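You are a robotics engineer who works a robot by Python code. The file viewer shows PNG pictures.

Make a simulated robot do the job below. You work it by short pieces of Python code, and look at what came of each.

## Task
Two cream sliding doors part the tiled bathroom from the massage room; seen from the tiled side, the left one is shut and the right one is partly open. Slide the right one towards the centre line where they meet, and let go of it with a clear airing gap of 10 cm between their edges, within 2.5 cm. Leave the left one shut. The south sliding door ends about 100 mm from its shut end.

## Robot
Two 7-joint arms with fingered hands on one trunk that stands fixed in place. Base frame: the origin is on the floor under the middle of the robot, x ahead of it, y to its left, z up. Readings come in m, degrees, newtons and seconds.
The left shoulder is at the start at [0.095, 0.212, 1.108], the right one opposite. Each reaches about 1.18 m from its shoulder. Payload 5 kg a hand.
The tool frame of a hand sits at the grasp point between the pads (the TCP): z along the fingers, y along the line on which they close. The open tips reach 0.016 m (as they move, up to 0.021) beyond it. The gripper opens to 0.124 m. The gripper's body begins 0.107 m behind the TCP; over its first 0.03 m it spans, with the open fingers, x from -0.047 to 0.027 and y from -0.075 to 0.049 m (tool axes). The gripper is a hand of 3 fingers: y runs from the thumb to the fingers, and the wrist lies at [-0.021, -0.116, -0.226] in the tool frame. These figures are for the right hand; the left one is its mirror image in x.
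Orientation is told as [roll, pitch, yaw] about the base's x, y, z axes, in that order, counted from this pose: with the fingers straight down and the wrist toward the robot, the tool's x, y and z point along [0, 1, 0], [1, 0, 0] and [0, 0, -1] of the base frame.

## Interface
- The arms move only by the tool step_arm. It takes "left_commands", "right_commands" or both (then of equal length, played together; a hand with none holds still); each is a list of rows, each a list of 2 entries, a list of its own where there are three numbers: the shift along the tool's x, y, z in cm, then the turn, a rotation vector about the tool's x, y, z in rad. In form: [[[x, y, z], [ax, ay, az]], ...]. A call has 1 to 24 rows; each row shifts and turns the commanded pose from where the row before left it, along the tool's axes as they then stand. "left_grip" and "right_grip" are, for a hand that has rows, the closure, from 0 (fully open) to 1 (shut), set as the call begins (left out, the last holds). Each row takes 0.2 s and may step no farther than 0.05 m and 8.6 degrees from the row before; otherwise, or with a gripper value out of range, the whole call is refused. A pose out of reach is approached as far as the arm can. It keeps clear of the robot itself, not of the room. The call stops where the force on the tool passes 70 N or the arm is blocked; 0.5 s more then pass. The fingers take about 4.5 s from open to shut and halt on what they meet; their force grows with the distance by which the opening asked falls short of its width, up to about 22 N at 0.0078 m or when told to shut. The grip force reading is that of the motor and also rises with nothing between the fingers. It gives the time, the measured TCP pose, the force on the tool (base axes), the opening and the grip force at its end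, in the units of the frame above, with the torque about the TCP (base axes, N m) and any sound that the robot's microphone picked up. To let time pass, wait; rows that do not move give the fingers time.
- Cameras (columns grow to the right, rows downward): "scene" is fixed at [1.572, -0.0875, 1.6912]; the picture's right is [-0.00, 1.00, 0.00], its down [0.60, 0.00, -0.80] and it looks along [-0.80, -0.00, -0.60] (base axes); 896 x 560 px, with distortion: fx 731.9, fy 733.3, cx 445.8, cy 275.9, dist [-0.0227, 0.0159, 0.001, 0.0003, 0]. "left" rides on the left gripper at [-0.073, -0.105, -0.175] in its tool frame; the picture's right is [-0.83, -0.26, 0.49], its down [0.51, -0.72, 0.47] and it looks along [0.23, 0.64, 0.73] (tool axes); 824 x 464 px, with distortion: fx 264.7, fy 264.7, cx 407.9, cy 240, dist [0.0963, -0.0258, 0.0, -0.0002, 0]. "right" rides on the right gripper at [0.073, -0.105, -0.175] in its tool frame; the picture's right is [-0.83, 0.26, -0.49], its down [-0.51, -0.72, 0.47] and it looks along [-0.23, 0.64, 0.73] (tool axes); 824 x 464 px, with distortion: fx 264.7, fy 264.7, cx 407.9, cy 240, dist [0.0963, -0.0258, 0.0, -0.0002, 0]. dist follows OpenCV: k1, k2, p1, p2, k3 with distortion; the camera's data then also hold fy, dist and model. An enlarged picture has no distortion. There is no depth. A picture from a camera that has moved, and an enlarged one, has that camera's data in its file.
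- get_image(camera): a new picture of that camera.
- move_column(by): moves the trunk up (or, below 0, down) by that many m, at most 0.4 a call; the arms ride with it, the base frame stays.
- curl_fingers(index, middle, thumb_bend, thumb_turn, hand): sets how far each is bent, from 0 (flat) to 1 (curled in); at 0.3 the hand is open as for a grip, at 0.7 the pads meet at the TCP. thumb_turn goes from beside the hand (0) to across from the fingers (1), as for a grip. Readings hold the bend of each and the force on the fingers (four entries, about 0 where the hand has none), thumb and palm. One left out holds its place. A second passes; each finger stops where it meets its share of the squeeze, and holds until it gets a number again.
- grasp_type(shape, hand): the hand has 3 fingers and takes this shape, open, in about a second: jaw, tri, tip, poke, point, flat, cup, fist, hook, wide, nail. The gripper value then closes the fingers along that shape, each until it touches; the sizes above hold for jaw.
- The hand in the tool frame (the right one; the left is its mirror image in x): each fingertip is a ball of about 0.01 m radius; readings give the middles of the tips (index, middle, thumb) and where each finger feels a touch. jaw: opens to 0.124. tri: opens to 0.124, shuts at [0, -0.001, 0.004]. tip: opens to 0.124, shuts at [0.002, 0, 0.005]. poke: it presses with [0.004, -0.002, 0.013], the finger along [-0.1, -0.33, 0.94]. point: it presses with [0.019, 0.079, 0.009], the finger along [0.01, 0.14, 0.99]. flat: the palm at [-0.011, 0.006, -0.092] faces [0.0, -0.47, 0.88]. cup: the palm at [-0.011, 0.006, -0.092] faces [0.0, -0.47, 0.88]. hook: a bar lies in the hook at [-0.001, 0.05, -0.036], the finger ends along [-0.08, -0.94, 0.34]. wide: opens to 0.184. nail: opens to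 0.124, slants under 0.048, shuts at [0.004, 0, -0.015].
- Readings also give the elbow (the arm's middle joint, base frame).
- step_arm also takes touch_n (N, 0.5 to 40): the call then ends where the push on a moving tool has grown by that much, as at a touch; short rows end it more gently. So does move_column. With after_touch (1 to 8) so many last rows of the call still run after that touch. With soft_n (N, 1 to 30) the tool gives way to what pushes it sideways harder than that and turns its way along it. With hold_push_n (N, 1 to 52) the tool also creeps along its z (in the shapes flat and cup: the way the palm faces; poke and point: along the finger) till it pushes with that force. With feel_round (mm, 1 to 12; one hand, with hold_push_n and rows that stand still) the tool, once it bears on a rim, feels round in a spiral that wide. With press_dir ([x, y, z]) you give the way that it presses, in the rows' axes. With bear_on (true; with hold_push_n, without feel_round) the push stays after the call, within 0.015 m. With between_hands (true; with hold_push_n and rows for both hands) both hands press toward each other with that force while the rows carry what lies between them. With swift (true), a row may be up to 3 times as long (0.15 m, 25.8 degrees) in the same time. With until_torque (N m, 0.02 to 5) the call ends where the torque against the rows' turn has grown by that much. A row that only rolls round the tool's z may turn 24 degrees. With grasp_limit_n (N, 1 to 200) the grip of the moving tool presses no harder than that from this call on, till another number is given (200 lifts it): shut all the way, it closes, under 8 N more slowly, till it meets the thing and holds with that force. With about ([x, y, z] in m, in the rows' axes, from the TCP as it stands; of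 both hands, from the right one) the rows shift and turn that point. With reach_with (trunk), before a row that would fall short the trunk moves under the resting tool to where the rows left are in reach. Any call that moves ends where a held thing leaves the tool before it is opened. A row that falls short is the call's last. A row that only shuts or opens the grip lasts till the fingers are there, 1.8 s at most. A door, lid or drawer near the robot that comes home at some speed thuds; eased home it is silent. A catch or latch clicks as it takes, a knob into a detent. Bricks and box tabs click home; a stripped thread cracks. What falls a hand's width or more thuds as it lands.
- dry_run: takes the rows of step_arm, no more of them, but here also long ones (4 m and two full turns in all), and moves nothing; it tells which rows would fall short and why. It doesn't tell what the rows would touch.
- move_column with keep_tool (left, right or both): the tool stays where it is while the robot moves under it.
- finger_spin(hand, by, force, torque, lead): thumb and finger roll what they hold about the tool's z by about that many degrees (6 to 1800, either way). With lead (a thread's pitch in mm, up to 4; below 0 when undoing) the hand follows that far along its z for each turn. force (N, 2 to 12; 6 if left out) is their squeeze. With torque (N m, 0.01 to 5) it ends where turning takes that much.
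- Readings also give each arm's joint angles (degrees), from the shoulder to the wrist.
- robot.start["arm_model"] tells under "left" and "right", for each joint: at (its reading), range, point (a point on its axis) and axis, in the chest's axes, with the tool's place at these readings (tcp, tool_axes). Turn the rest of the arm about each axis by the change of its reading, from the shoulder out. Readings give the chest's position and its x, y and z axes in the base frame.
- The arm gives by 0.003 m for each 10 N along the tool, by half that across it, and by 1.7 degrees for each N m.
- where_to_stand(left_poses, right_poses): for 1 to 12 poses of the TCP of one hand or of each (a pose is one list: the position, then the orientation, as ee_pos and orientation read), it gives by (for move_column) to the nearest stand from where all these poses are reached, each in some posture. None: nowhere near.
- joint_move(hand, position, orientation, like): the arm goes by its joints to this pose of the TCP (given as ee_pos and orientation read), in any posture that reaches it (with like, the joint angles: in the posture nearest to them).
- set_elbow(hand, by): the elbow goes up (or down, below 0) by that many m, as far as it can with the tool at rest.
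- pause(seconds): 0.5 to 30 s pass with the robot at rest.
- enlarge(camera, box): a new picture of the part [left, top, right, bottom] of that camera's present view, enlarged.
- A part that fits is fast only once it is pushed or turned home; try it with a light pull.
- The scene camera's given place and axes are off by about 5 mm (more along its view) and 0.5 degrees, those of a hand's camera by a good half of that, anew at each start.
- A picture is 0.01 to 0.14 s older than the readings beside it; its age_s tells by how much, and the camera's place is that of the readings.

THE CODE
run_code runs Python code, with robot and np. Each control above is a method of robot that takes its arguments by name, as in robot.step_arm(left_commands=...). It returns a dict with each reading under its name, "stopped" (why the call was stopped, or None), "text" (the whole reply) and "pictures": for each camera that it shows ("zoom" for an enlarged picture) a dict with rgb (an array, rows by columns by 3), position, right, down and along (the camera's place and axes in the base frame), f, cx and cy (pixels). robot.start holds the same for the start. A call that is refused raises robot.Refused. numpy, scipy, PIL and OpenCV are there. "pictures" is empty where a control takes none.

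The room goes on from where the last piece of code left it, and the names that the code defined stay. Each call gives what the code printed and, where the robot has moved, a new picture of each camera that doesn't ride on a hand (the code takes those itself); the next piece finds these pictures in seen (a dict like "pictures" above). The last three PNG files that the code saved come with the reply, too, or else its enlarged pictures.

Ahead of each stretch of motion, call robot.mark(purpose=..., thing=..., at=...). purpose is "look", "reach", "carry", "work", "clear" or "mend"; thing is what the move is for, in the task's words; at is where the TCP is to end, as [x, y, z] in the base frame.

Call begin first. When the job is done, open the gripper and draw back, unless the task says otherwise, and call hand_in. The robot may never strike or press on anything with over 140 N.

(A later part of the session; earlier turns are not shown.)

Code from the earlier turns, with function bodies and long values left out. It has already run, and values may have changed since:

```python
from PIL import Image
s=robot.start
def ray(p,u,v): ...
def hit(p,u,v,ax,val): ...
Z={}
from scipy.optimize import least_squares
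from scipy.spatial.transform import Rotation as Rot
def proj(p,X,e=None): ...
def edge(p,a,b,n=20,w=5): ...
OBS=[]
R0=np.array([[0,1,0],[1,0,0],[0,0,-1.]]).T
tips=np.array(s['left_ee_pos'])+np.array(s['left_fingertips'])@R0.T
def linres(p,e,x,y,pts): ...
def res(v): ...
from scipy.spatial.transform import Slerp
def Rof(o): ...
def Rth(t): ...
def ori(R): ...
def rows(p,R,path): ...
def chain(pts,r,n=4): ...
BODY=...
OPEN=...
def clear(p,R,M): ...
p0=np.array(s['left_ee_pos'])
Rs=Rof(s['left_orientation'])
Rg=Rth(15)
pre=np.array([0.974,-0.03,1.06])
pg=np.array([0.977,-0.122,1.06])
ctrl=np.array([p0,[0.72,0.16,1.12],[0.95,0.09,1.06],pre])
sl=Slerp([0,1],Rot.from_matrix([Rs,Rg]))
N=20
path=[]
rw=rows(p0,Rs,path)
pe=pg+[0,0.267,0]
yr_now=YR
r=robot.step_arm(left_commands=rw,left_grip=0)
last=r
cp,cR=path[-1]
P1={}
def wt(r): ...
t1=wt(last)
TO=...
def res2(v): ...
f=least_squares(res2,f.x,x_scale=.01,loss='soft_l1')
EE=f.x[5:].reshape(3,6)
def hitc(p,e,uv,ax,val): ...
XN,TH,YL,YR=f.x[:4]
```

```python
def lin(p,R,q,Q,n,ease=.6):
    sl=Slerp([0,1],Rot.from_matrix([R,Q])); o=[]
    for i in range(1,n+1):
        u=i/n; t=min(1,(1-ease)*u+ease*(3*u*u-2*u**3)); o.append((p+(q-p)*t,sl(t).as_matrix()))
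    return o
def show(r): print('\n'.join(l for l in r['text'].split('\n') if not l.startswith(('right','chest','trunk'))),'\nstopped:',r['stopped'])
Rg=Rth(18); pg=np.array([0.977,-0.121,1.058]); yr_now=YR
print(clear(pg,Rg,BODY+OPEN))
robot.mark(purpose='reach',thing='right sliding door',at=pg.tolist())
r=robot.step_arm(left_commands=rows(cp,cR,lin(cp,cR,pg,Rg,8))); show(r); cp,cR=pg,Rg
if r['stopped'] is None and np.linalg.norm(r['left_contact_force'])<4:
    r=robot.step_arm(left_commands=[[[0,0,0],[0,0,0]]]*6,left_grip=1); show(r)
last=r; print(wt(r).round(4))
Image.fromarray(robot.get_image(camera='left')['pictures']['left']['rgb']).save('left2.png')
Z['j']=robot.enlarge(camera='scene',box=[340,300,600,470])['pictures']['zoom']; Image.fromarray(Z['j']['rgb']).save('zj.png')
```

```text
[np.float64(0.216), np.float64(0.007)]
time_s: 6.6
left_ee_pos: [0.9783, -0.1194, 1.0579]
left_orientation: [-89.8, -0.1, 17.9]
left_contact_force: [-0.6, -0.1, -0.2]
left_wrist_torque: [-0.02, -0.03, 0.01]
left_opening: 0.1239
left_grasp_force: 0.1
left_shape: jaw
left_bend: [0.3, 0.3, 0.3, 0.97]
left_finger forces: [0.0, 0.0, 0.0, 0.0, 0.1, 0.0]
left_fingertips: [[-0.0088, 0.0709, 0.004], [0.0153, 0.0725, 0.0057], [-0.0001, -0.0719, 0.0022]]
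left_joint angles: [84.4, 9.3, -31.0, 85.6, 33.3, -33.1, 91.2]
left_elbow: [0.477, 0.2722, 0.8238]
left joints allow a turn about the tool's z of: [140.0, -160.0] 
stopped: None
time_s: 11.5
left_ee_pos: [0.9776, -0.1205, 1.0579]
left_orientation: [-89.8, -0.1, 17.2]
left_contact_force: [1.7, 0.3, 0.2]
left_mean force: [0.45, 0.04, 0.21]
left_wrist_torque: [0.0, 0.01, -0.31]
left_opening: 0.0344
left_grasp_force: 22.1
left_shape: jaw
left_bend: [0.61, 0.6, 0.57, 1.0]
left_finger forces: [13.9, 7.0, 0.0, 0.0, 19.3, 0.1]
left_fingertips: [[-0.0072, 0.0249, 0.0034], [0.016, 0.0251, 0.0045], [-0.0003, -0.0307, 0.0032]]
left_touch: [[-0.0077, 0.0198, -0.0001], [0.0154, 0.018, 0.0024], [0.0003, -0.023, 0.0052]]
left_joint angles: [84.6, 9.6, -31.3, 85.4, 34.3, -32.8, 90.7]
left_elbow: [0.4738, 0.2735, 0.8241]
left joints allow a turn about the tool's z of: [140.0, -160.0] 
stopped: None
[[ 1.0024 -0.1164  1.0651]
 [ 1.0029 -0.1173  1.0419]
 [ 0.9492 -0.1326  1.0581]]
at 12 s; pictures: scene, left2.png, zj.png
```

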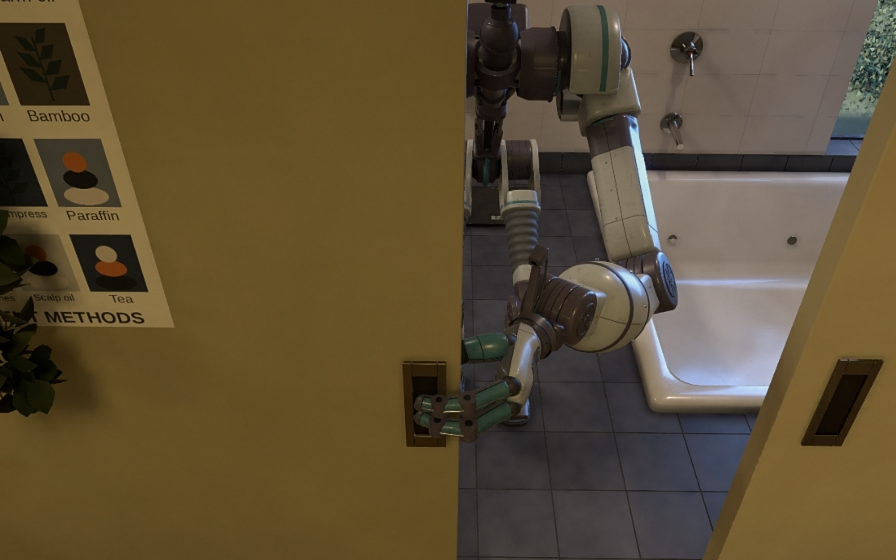

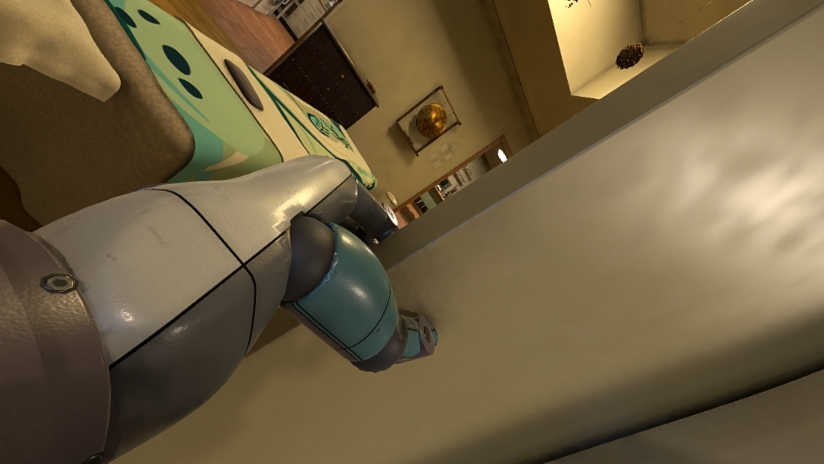

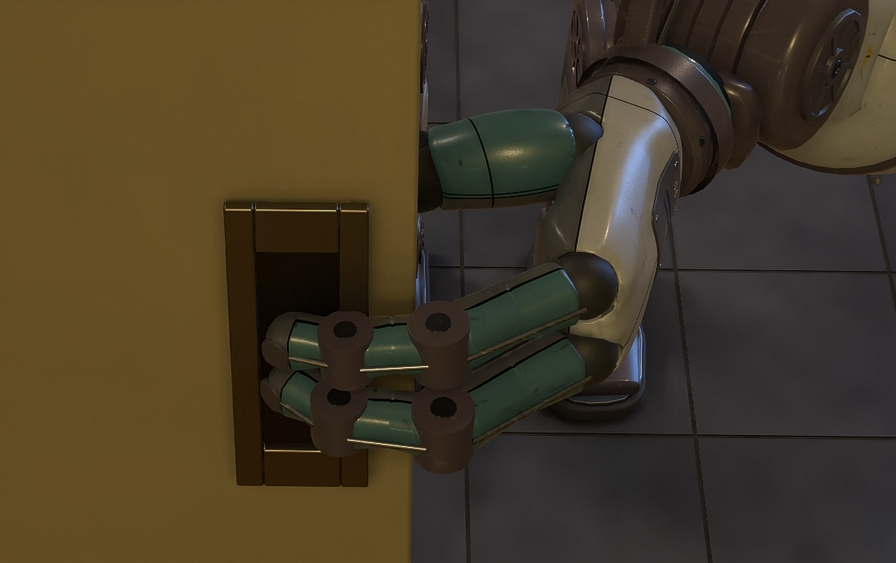

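```python
pe=pg+[0,0.266,0]
robot.mark(purpose='work',thing='right sliding door',at=pe.tolist())
r=robot.step_arm(left_commands=rows(cp,cR,lin(cp,cR,pe,Rg,24,ease=.85))); show(r); cp=pe; last=r; print(wt(r).round(4))
Image.fromarray(robot.get_image(camera='left')['pictures']['left']['rgb']).save('left3.png')
Image.fromarray(robot.get_image(camera='right')['pictures']['right']['rgb']).save('right3.png')
Z['k']=robot.enlarge(camera='scene',box=[580,280,896,500])['pictures']['zoom']; Image.fromarray(Z['k']['rgb']).save('zk.png')
```

```text
time_s: 16.7
left_ee_pos: [0.9773, 0.1413, 1.0587]
left_orientation: [-89.8, 0.0, 17.1]
left_contact_force: [3.1, -9.1, 2.3]
left_wrist_torque: [0.02, -0.02, -0.43]
left_opening: 0.0339
left_grasp_force: 21.8
left_shape: jaw
left_bend: [0.6, 0.6, 0.58, 1.0]
left_finger forces: [15.1, 8.5, 0.0, 0.1, 20.3, 0.0]
left_fingertips: [[-0.0072, 0.0249, 0.0034], [0.0157, 0.0251, 0.0048], [0.0001, -0.029, 0.0033]]
left_touch: [[-0.008, 0.0221, -0.0026], [0.0162, 0.0181, 0.003], [0.0007, -0.0212, 0.0056]]
left_joint angles: [84.6, 35.6, -31.4, 86.8, 76.0, -27.1, 68.6]
left_elbow: [0.4175, 0.4765, 0.874]
left joints allow a turn about the tool's z of: [10.0, -150.0] 
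stopped: None
[[1.0021 0.1453 1.0659]
 [1.0027 0.1441 1.043 ]
 [0.9506 0.1296 1.0586]]
at 17 s; pictures: scene, left3.png, right3.png, zk.png
```

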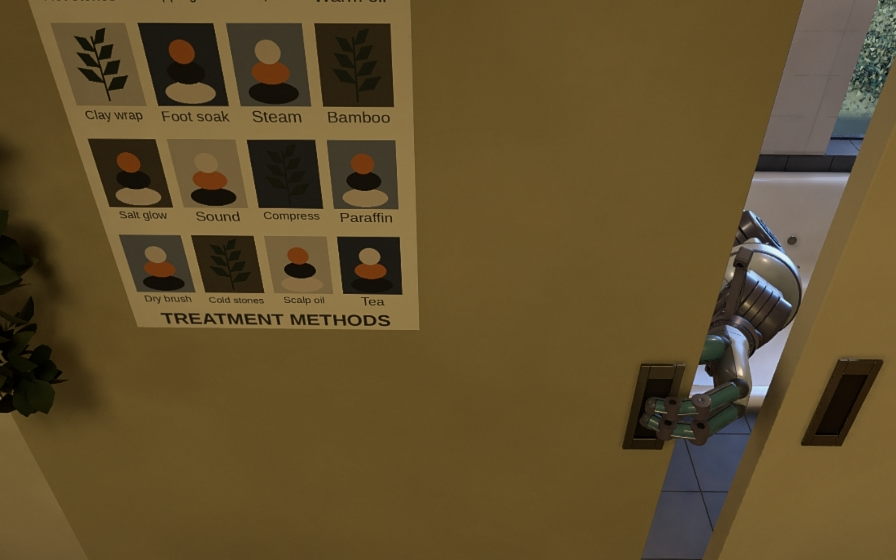

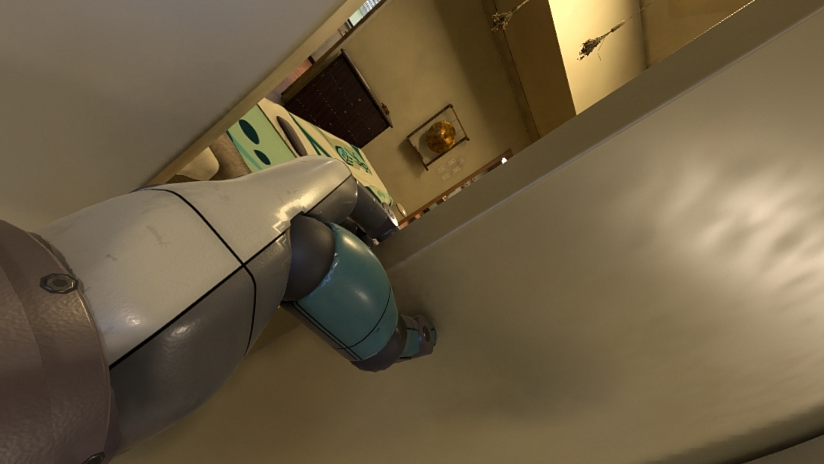

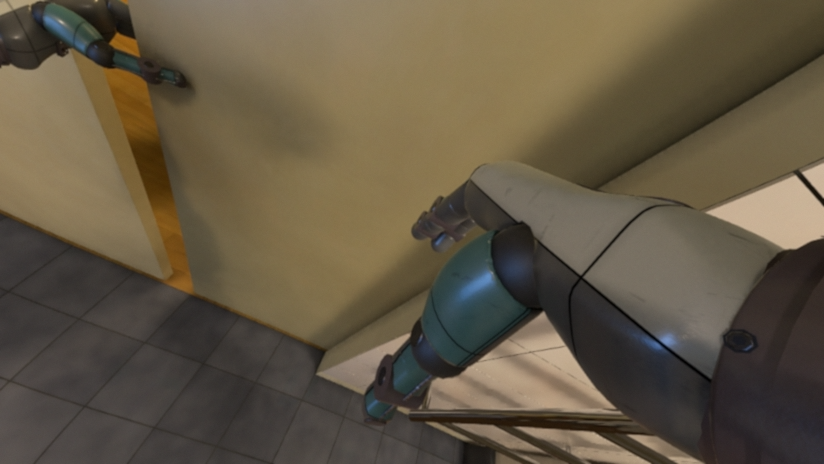

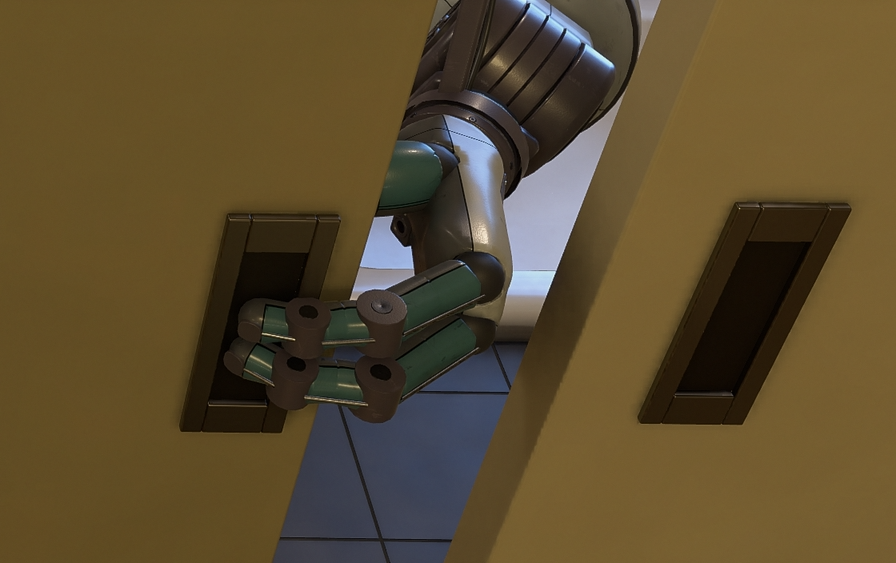

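```python
def ey(p,e,a,b,x,w=5):
    pts,rs=edge(p,a,b,w=w); return np.array([hitc(p,e,q,0,x)[1] for q in pts]).round(4),round(rs,2)
XF=XN+TH
print('R far',ey(Z['k'],EE[2],(437,0),(357,284),XF),ey(Z['k'],EE[2],(315,415),(272,562),XF))
print('L near',ey(Z['k'],EE[2],(661,0),(443,562),XN),'L far',ey(Z['k'],EE[2],(714,0),(488,562),XF))
print('R start',ey(Z['c'],EE[2],(533,0),(524,560),XF))
pr=robot.get_image(camera='right')['pictures']['right']
print('right cam',ey(pr,EE[1],(150,100),(193,288),XN,3),ey(pr,EE[1],(110,92),(172,270),XF,3))
```

```text
R far (array([0.1846, 0.1845, 0.1847]), np.float64(0.09)) (array([0.1847, 0.1847, 0.1847]), np.float64(0.08))
L near (array([0.2937, 0.2939, 0.2941]), np.float64(0.07)) L far (array([0.2921, 0.2924, 0.2929]), np.float64(0.15))
R start (array([-0.0752, -0.0751, -0.0752]), np.float64(0.21))
right cam (array([0.1846, 0.1843, 0.1827]), np.float64(0.07)) (array([0.2938, 0.2928, 0.292 ]), np.float64(0.12))
at 17 s; pictures: none, as the robot has not moved
```

```python
pout=np.array([0.74,0.15,1.058])
robot.mark(purpose='clear',thing='right sliding door',at=pout.tolist())
r=robot.curl_fingers(index=0.02,middle=0.02,thumb_bend=0.3,hand='left'); show(r); last=r; print(wt(r).round(4))
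Z['l']=robot.enlarge(camera='scene',box=[580,300,896,540])['pictures']['zoom']; Image.fromarray(Z['l']['rgb']).save('zl.png')
Image.fromarray(robot.get_image(camera='left')['pictures']['left']['rgb']).save('left4.png')
```

```text
time_s: 18.0
left_ee_pos: [0.9769, 0.1472, 1.0571]
left_orientation: [-89.8, -0.1, 17.9]
left_contact_force: [0.6, 0.1, -0.7]
left_mean force: [0.92, -1.68, 0.4]
left_wrist_torque: [0.0, 0.0, -0.02]
left_opening: 0.1283
left_grasp_force: 0.1
left_shape: fingers
left_bend: [0.32, 0.3, 0.34, 1.0]
left_finger forces: [0.0, 0.0, 0.1, 0.0, 0.1, 0.0]
left_fingertips: [[-0.0115, 0.0715, 0.0021], [0.0154, 0.0707, 0.0068], [0.0096, -0.0697, 0.0005]]
left_joint angles: [84.3, 35.8, -31.1, 87.2, 74.3, -26.8, 70.1]
left_elbow: [0.4202, 0.4786, 0.8705] 
stopped: None
[[1.0456 0.1671 1.0687]
 [1.0463 0.1625 1.0418]
 [0.9107 0.1253 1.0474]]
at 18 s; pictures: scene, zl.png, left4.png
```

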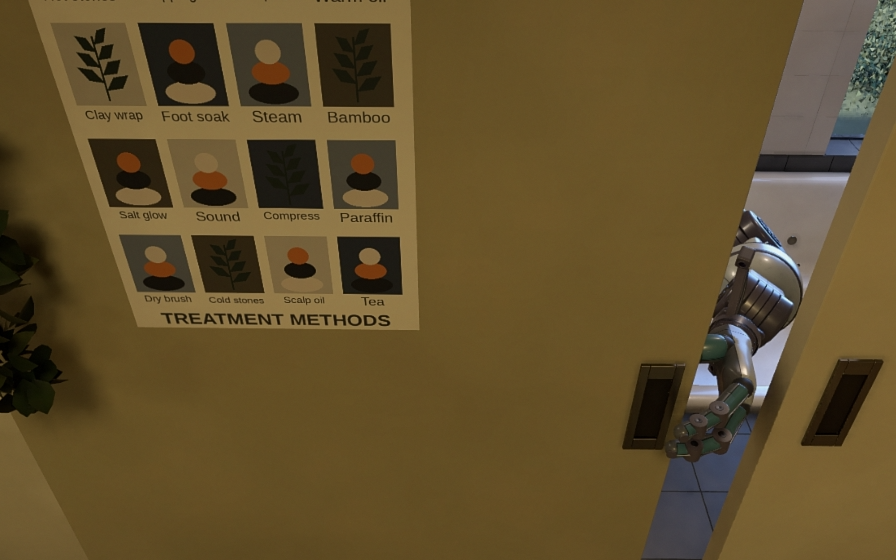

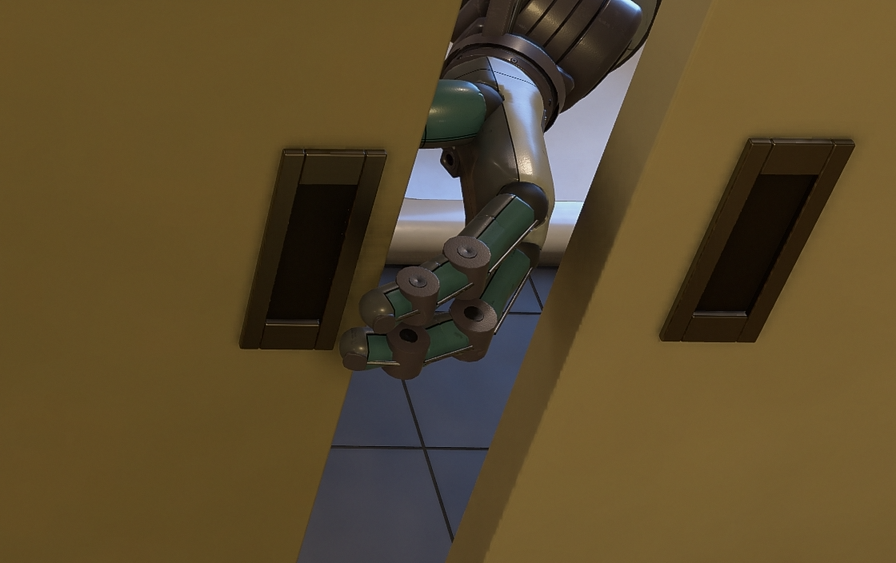

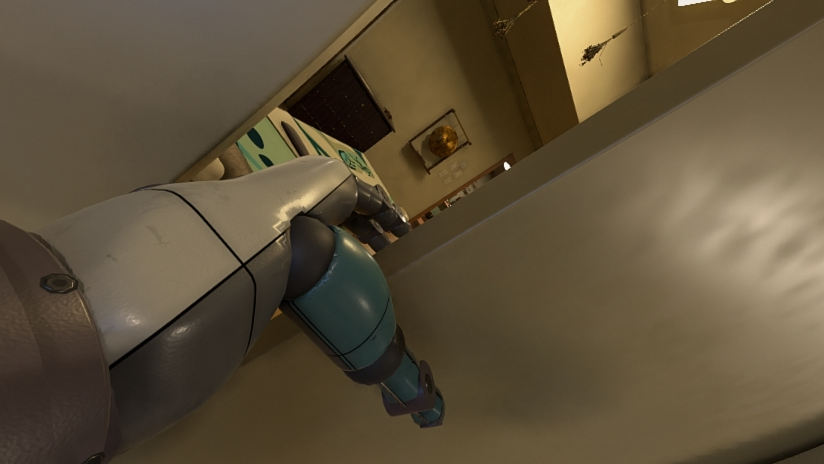

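```python
r=robot.enlarge(camera='scene',box=[580,300,896,540]); print(r['text']); print([k for k in r])
Z['l']=r['pictures']['zoom']; Image.fromarray(Z['l']['rgb']).save('zl.png')
print(robot.dry_run(left_commands=[[[0,0,0],[0,0,0]]])['text'])
```

```text
2.34 times; it has an f, cx and cy of its own
['stopped', 'text', '2.34 times; it has an f, cx and cy of its own', 'pictures']
every row is in reach
left fingertips at the last pose, as now bent (base frame): [[1.047, 0.167, 1.07], [1.047, 0.162, 1.044], [0.911, 0.125, 1.048]]
at 18 s; pictures: scene, zl.png
```

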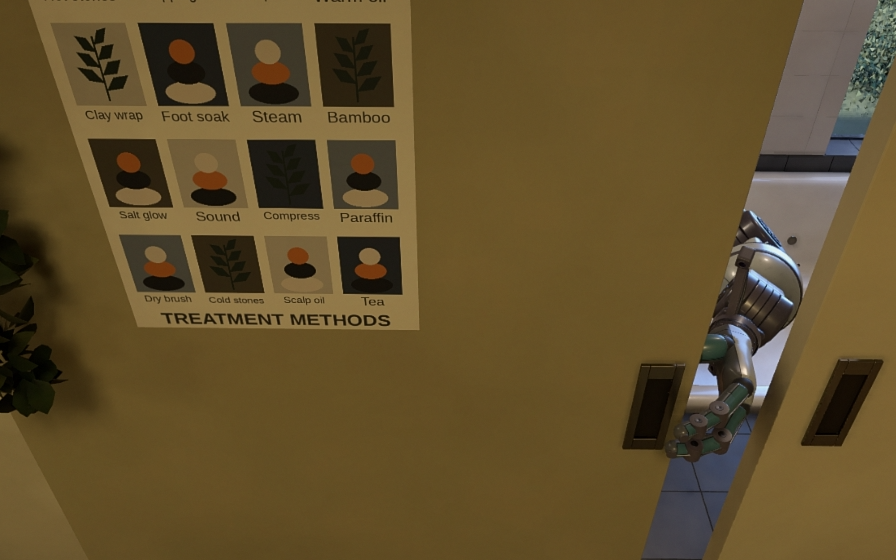

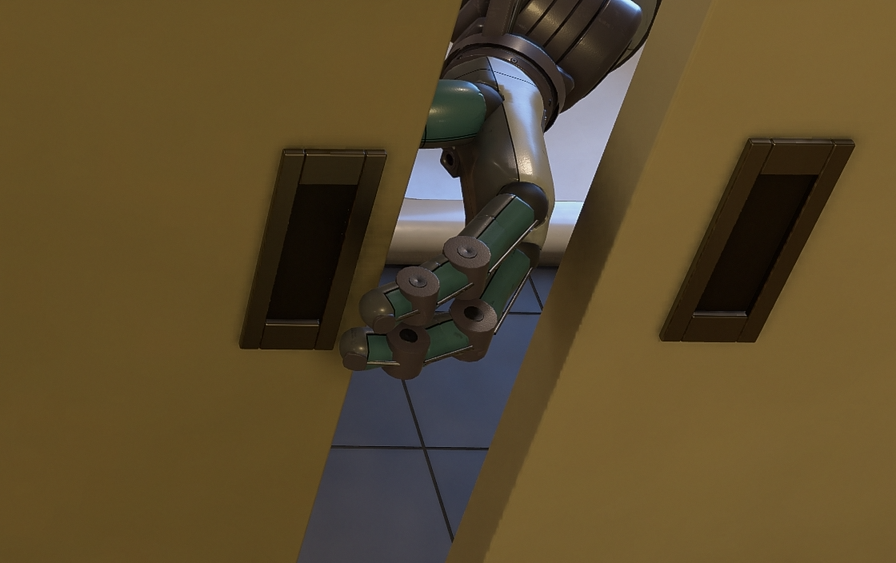

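```python
r=robot.curl_fingers(index=0.02,middle=0.02,hand='left'); show(r); last=r; print(wt(r).round(4))
Z['l']=robot.enlarge(camera='scene',box=[580,300,896,540])['pictures']['zoom']; Image.fromarray(Z['l']['rgb']).save('zl.png')
```

```text
time_s: 19.3
left_ee_pos: [0.9769, 0.1473, 1.0572]
left_orientation: [-89.8, -0.1, 17.9]
left_contact_force: [-0.9, 0.3, 0.5]
left_mean force: [0.21, 0.22, 0.12]
left_wrist_torque: [0.0, -0.01, 0.03]
left_opening: 0.1685
left_grasp_force: 0.0
left_shape: fingers
left_bend: [0.05, 0.07, 0.32, 1.0]
left_finger forces: [0.1, 0.0, 0.0, 0.0, 0.1, 0.0]
left_fingertips: [[-0.0154, 0.1104, -0.0198], [0.0146, 0.1193, -0.0143], [0.0109, -0.0695, 0.0021]]
left_joint angles: [84.3, 35.8, -31.1, 87.2, 74.3, -26.8, 70.1]
left_elbow: [0.4202, 0.4786, 0.8705] 
stopped: None
[[1.0759 0.2    1.0729]
 [1.086  0.1976 1.0429]
 [0.9114 0.124  1.0462]]
at 19 s; pictures: scene, zl.png
```

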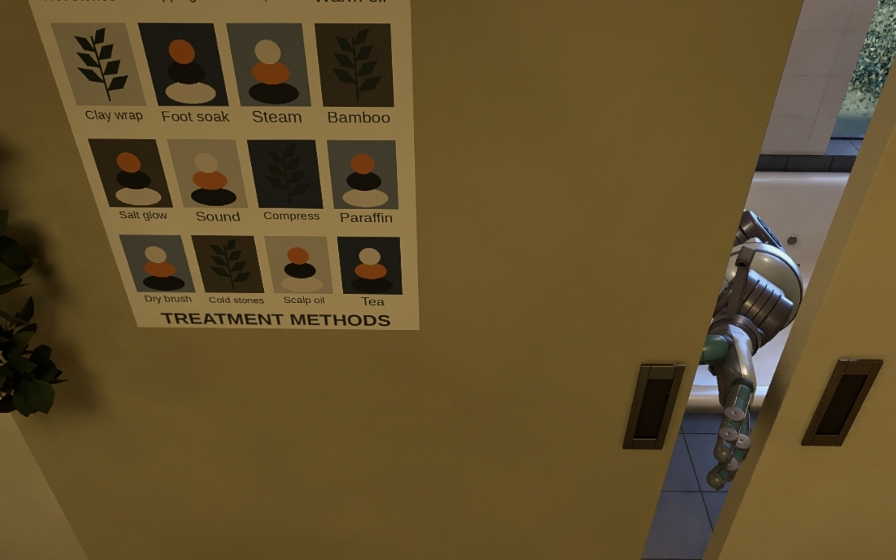

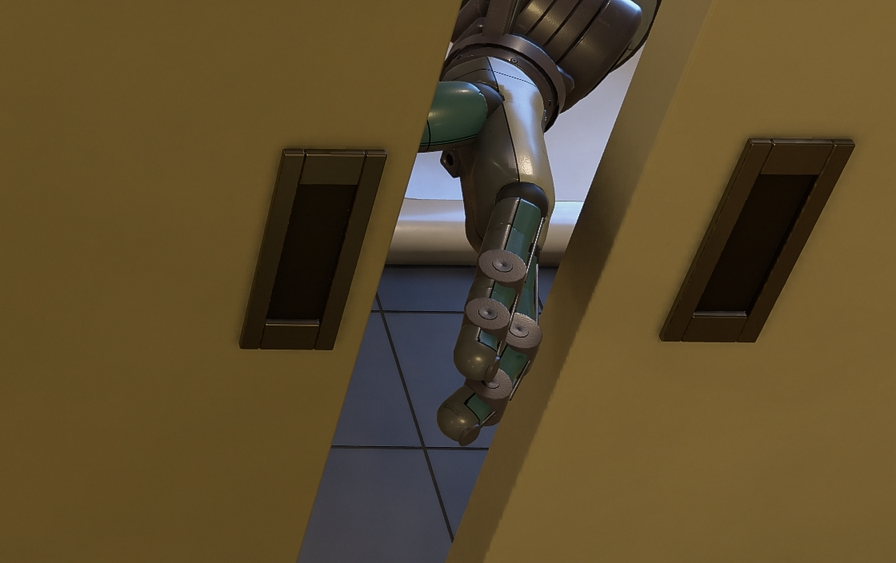

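```python
pout=cp+[-0.26,0.072,0]
rw=rows(cp,cR,lin(cp,cR,pout,cR,16,ease=.8))
d=robot.dry_run(left_commands=rw)['text']; print(d)
if d.startswith('every row'):
    robot.mark(purpose='clear',thing='right sliding door',at=pout.tolist())
    r=robot.step_arm(left_commands=rw); show(r); cp=pout; print(wt(r).round(4))
Z['m']=robot.enlarge(camera='scene',box=[580,280,896,500])['pictures']['zoom']; Image.fromarray(Z['m']['rgb']).save('zm.png')
print('R far',ey(Z['m'],EE[2],(437,0),(272,562),XF))
print('L near',ey(Z['m'],EE[2],(661,0),(443,562),XN),'at start',ey(Z['e'],EE[2],(624,0),(407,562),XN))
pr=robot.get_image(camera='right')['pictures']['right']; Image.fromarray(pr['rgb']).save('right5.png')
print('right cam',ey(pr,EE[1],(155,120),(193,288),XN,3),ey(pr,EE[1],(124,130),(172,270),XF,3))
Image.fromarray(robot.get_image(camera='left')['pictures']['left']['rgb']).save('left5.png')
```

```text
every row is in reach
left fingertips at the last pose, as now bent (base frame): [[0.816, 0.272, 1.074], [0.827, 0.269, 1.044], [0.652, 0.196, 1.048]]
time_s: 23.0
left_ee_pos: [0.7168, 0.2187, 1.0576]
left_orientation: [-89.8, -0.1, 17.9]
left_contact_force: [-0.4, -0.6, 0.0]
left_wrist_torque: [0.0, -0.01, 0.0]
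left_opening: 0.1778
left_grasp_force: 0.0
left_shape: fingers
left_bend: [0.0, 0.02, 0.31, 1.0]
left_finger forces: [0.0, 0.0, 0.0, 0.1, 0.0, 0.0]
left_fingertips: [[-0.0163, 0.1173, -0.0287], [0.0154, 0.127, -0.0211], [0.0094, -0.0713, 0.0011]]
left_joint angles: [49.4, 58.7, -7.7, 125.5, 63.8, -23.8, 94.3]
left_elbow: [0.1912, 0.6178, 0.8744]
left joints allow a turn about the tool's z of: [360.0, -160.0] 
stopped: None
[[0.8196 0.282  1.0742]
 [0.8312 0.2779 1.0425]
 [0.6493 0.1958 1.0481]]
R far (array([0.1846, 0.1847, 0.1847]), np.float64(0.08))
L near (array([0.2937, 0.2939, 0.2941]), np.float64(0.06)) at start (array([0.2938, 0.2941, 0.2942]), np.float64(0.03))
right cam (array([0.1856, 0.1858, 0.1853]), np.float64(0.08)) (array([0.2948, 0.2949, 0.2946]), np.float64(0.04))
at 23 s; pictures: scene, zm.png, right5.png, left5.png
```

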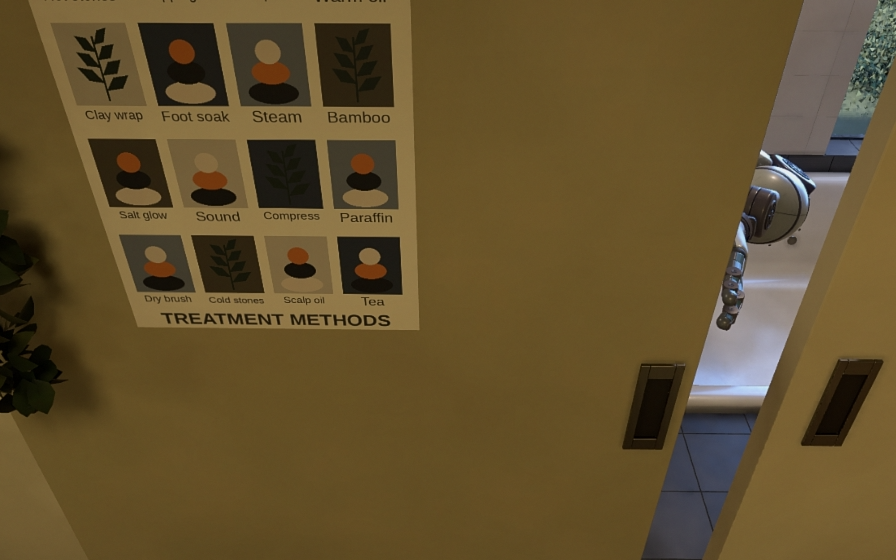

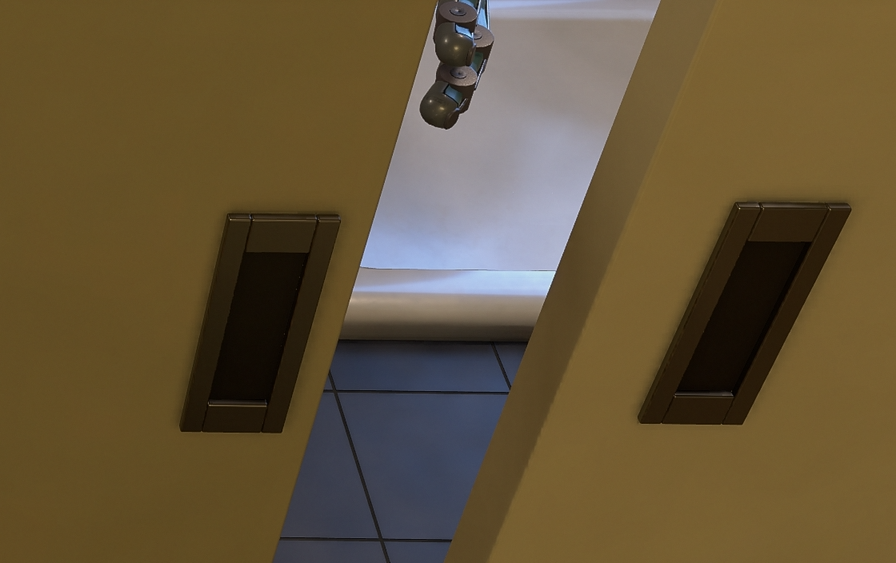

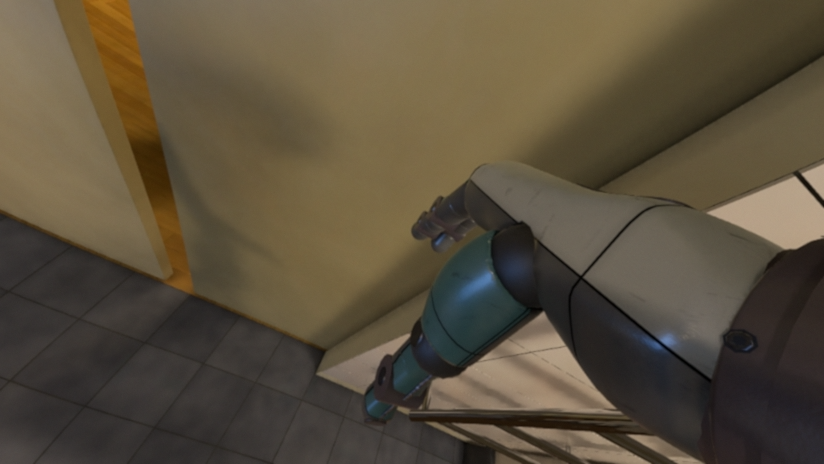

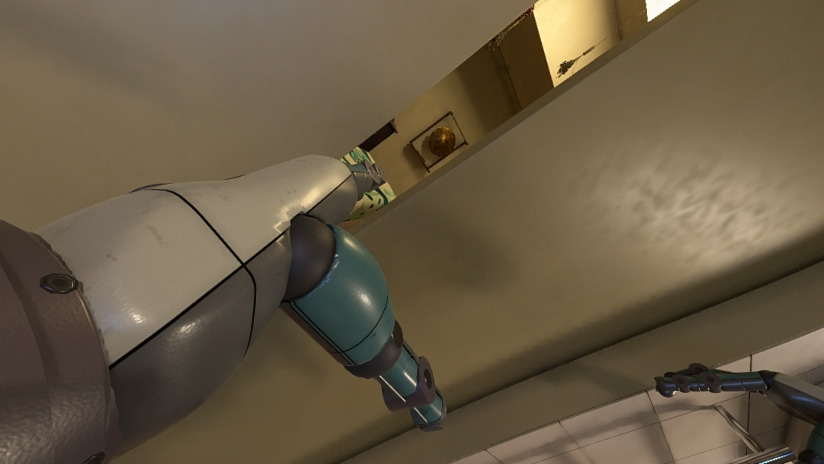

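Request:
hand_in()

```text
Handed in.
```

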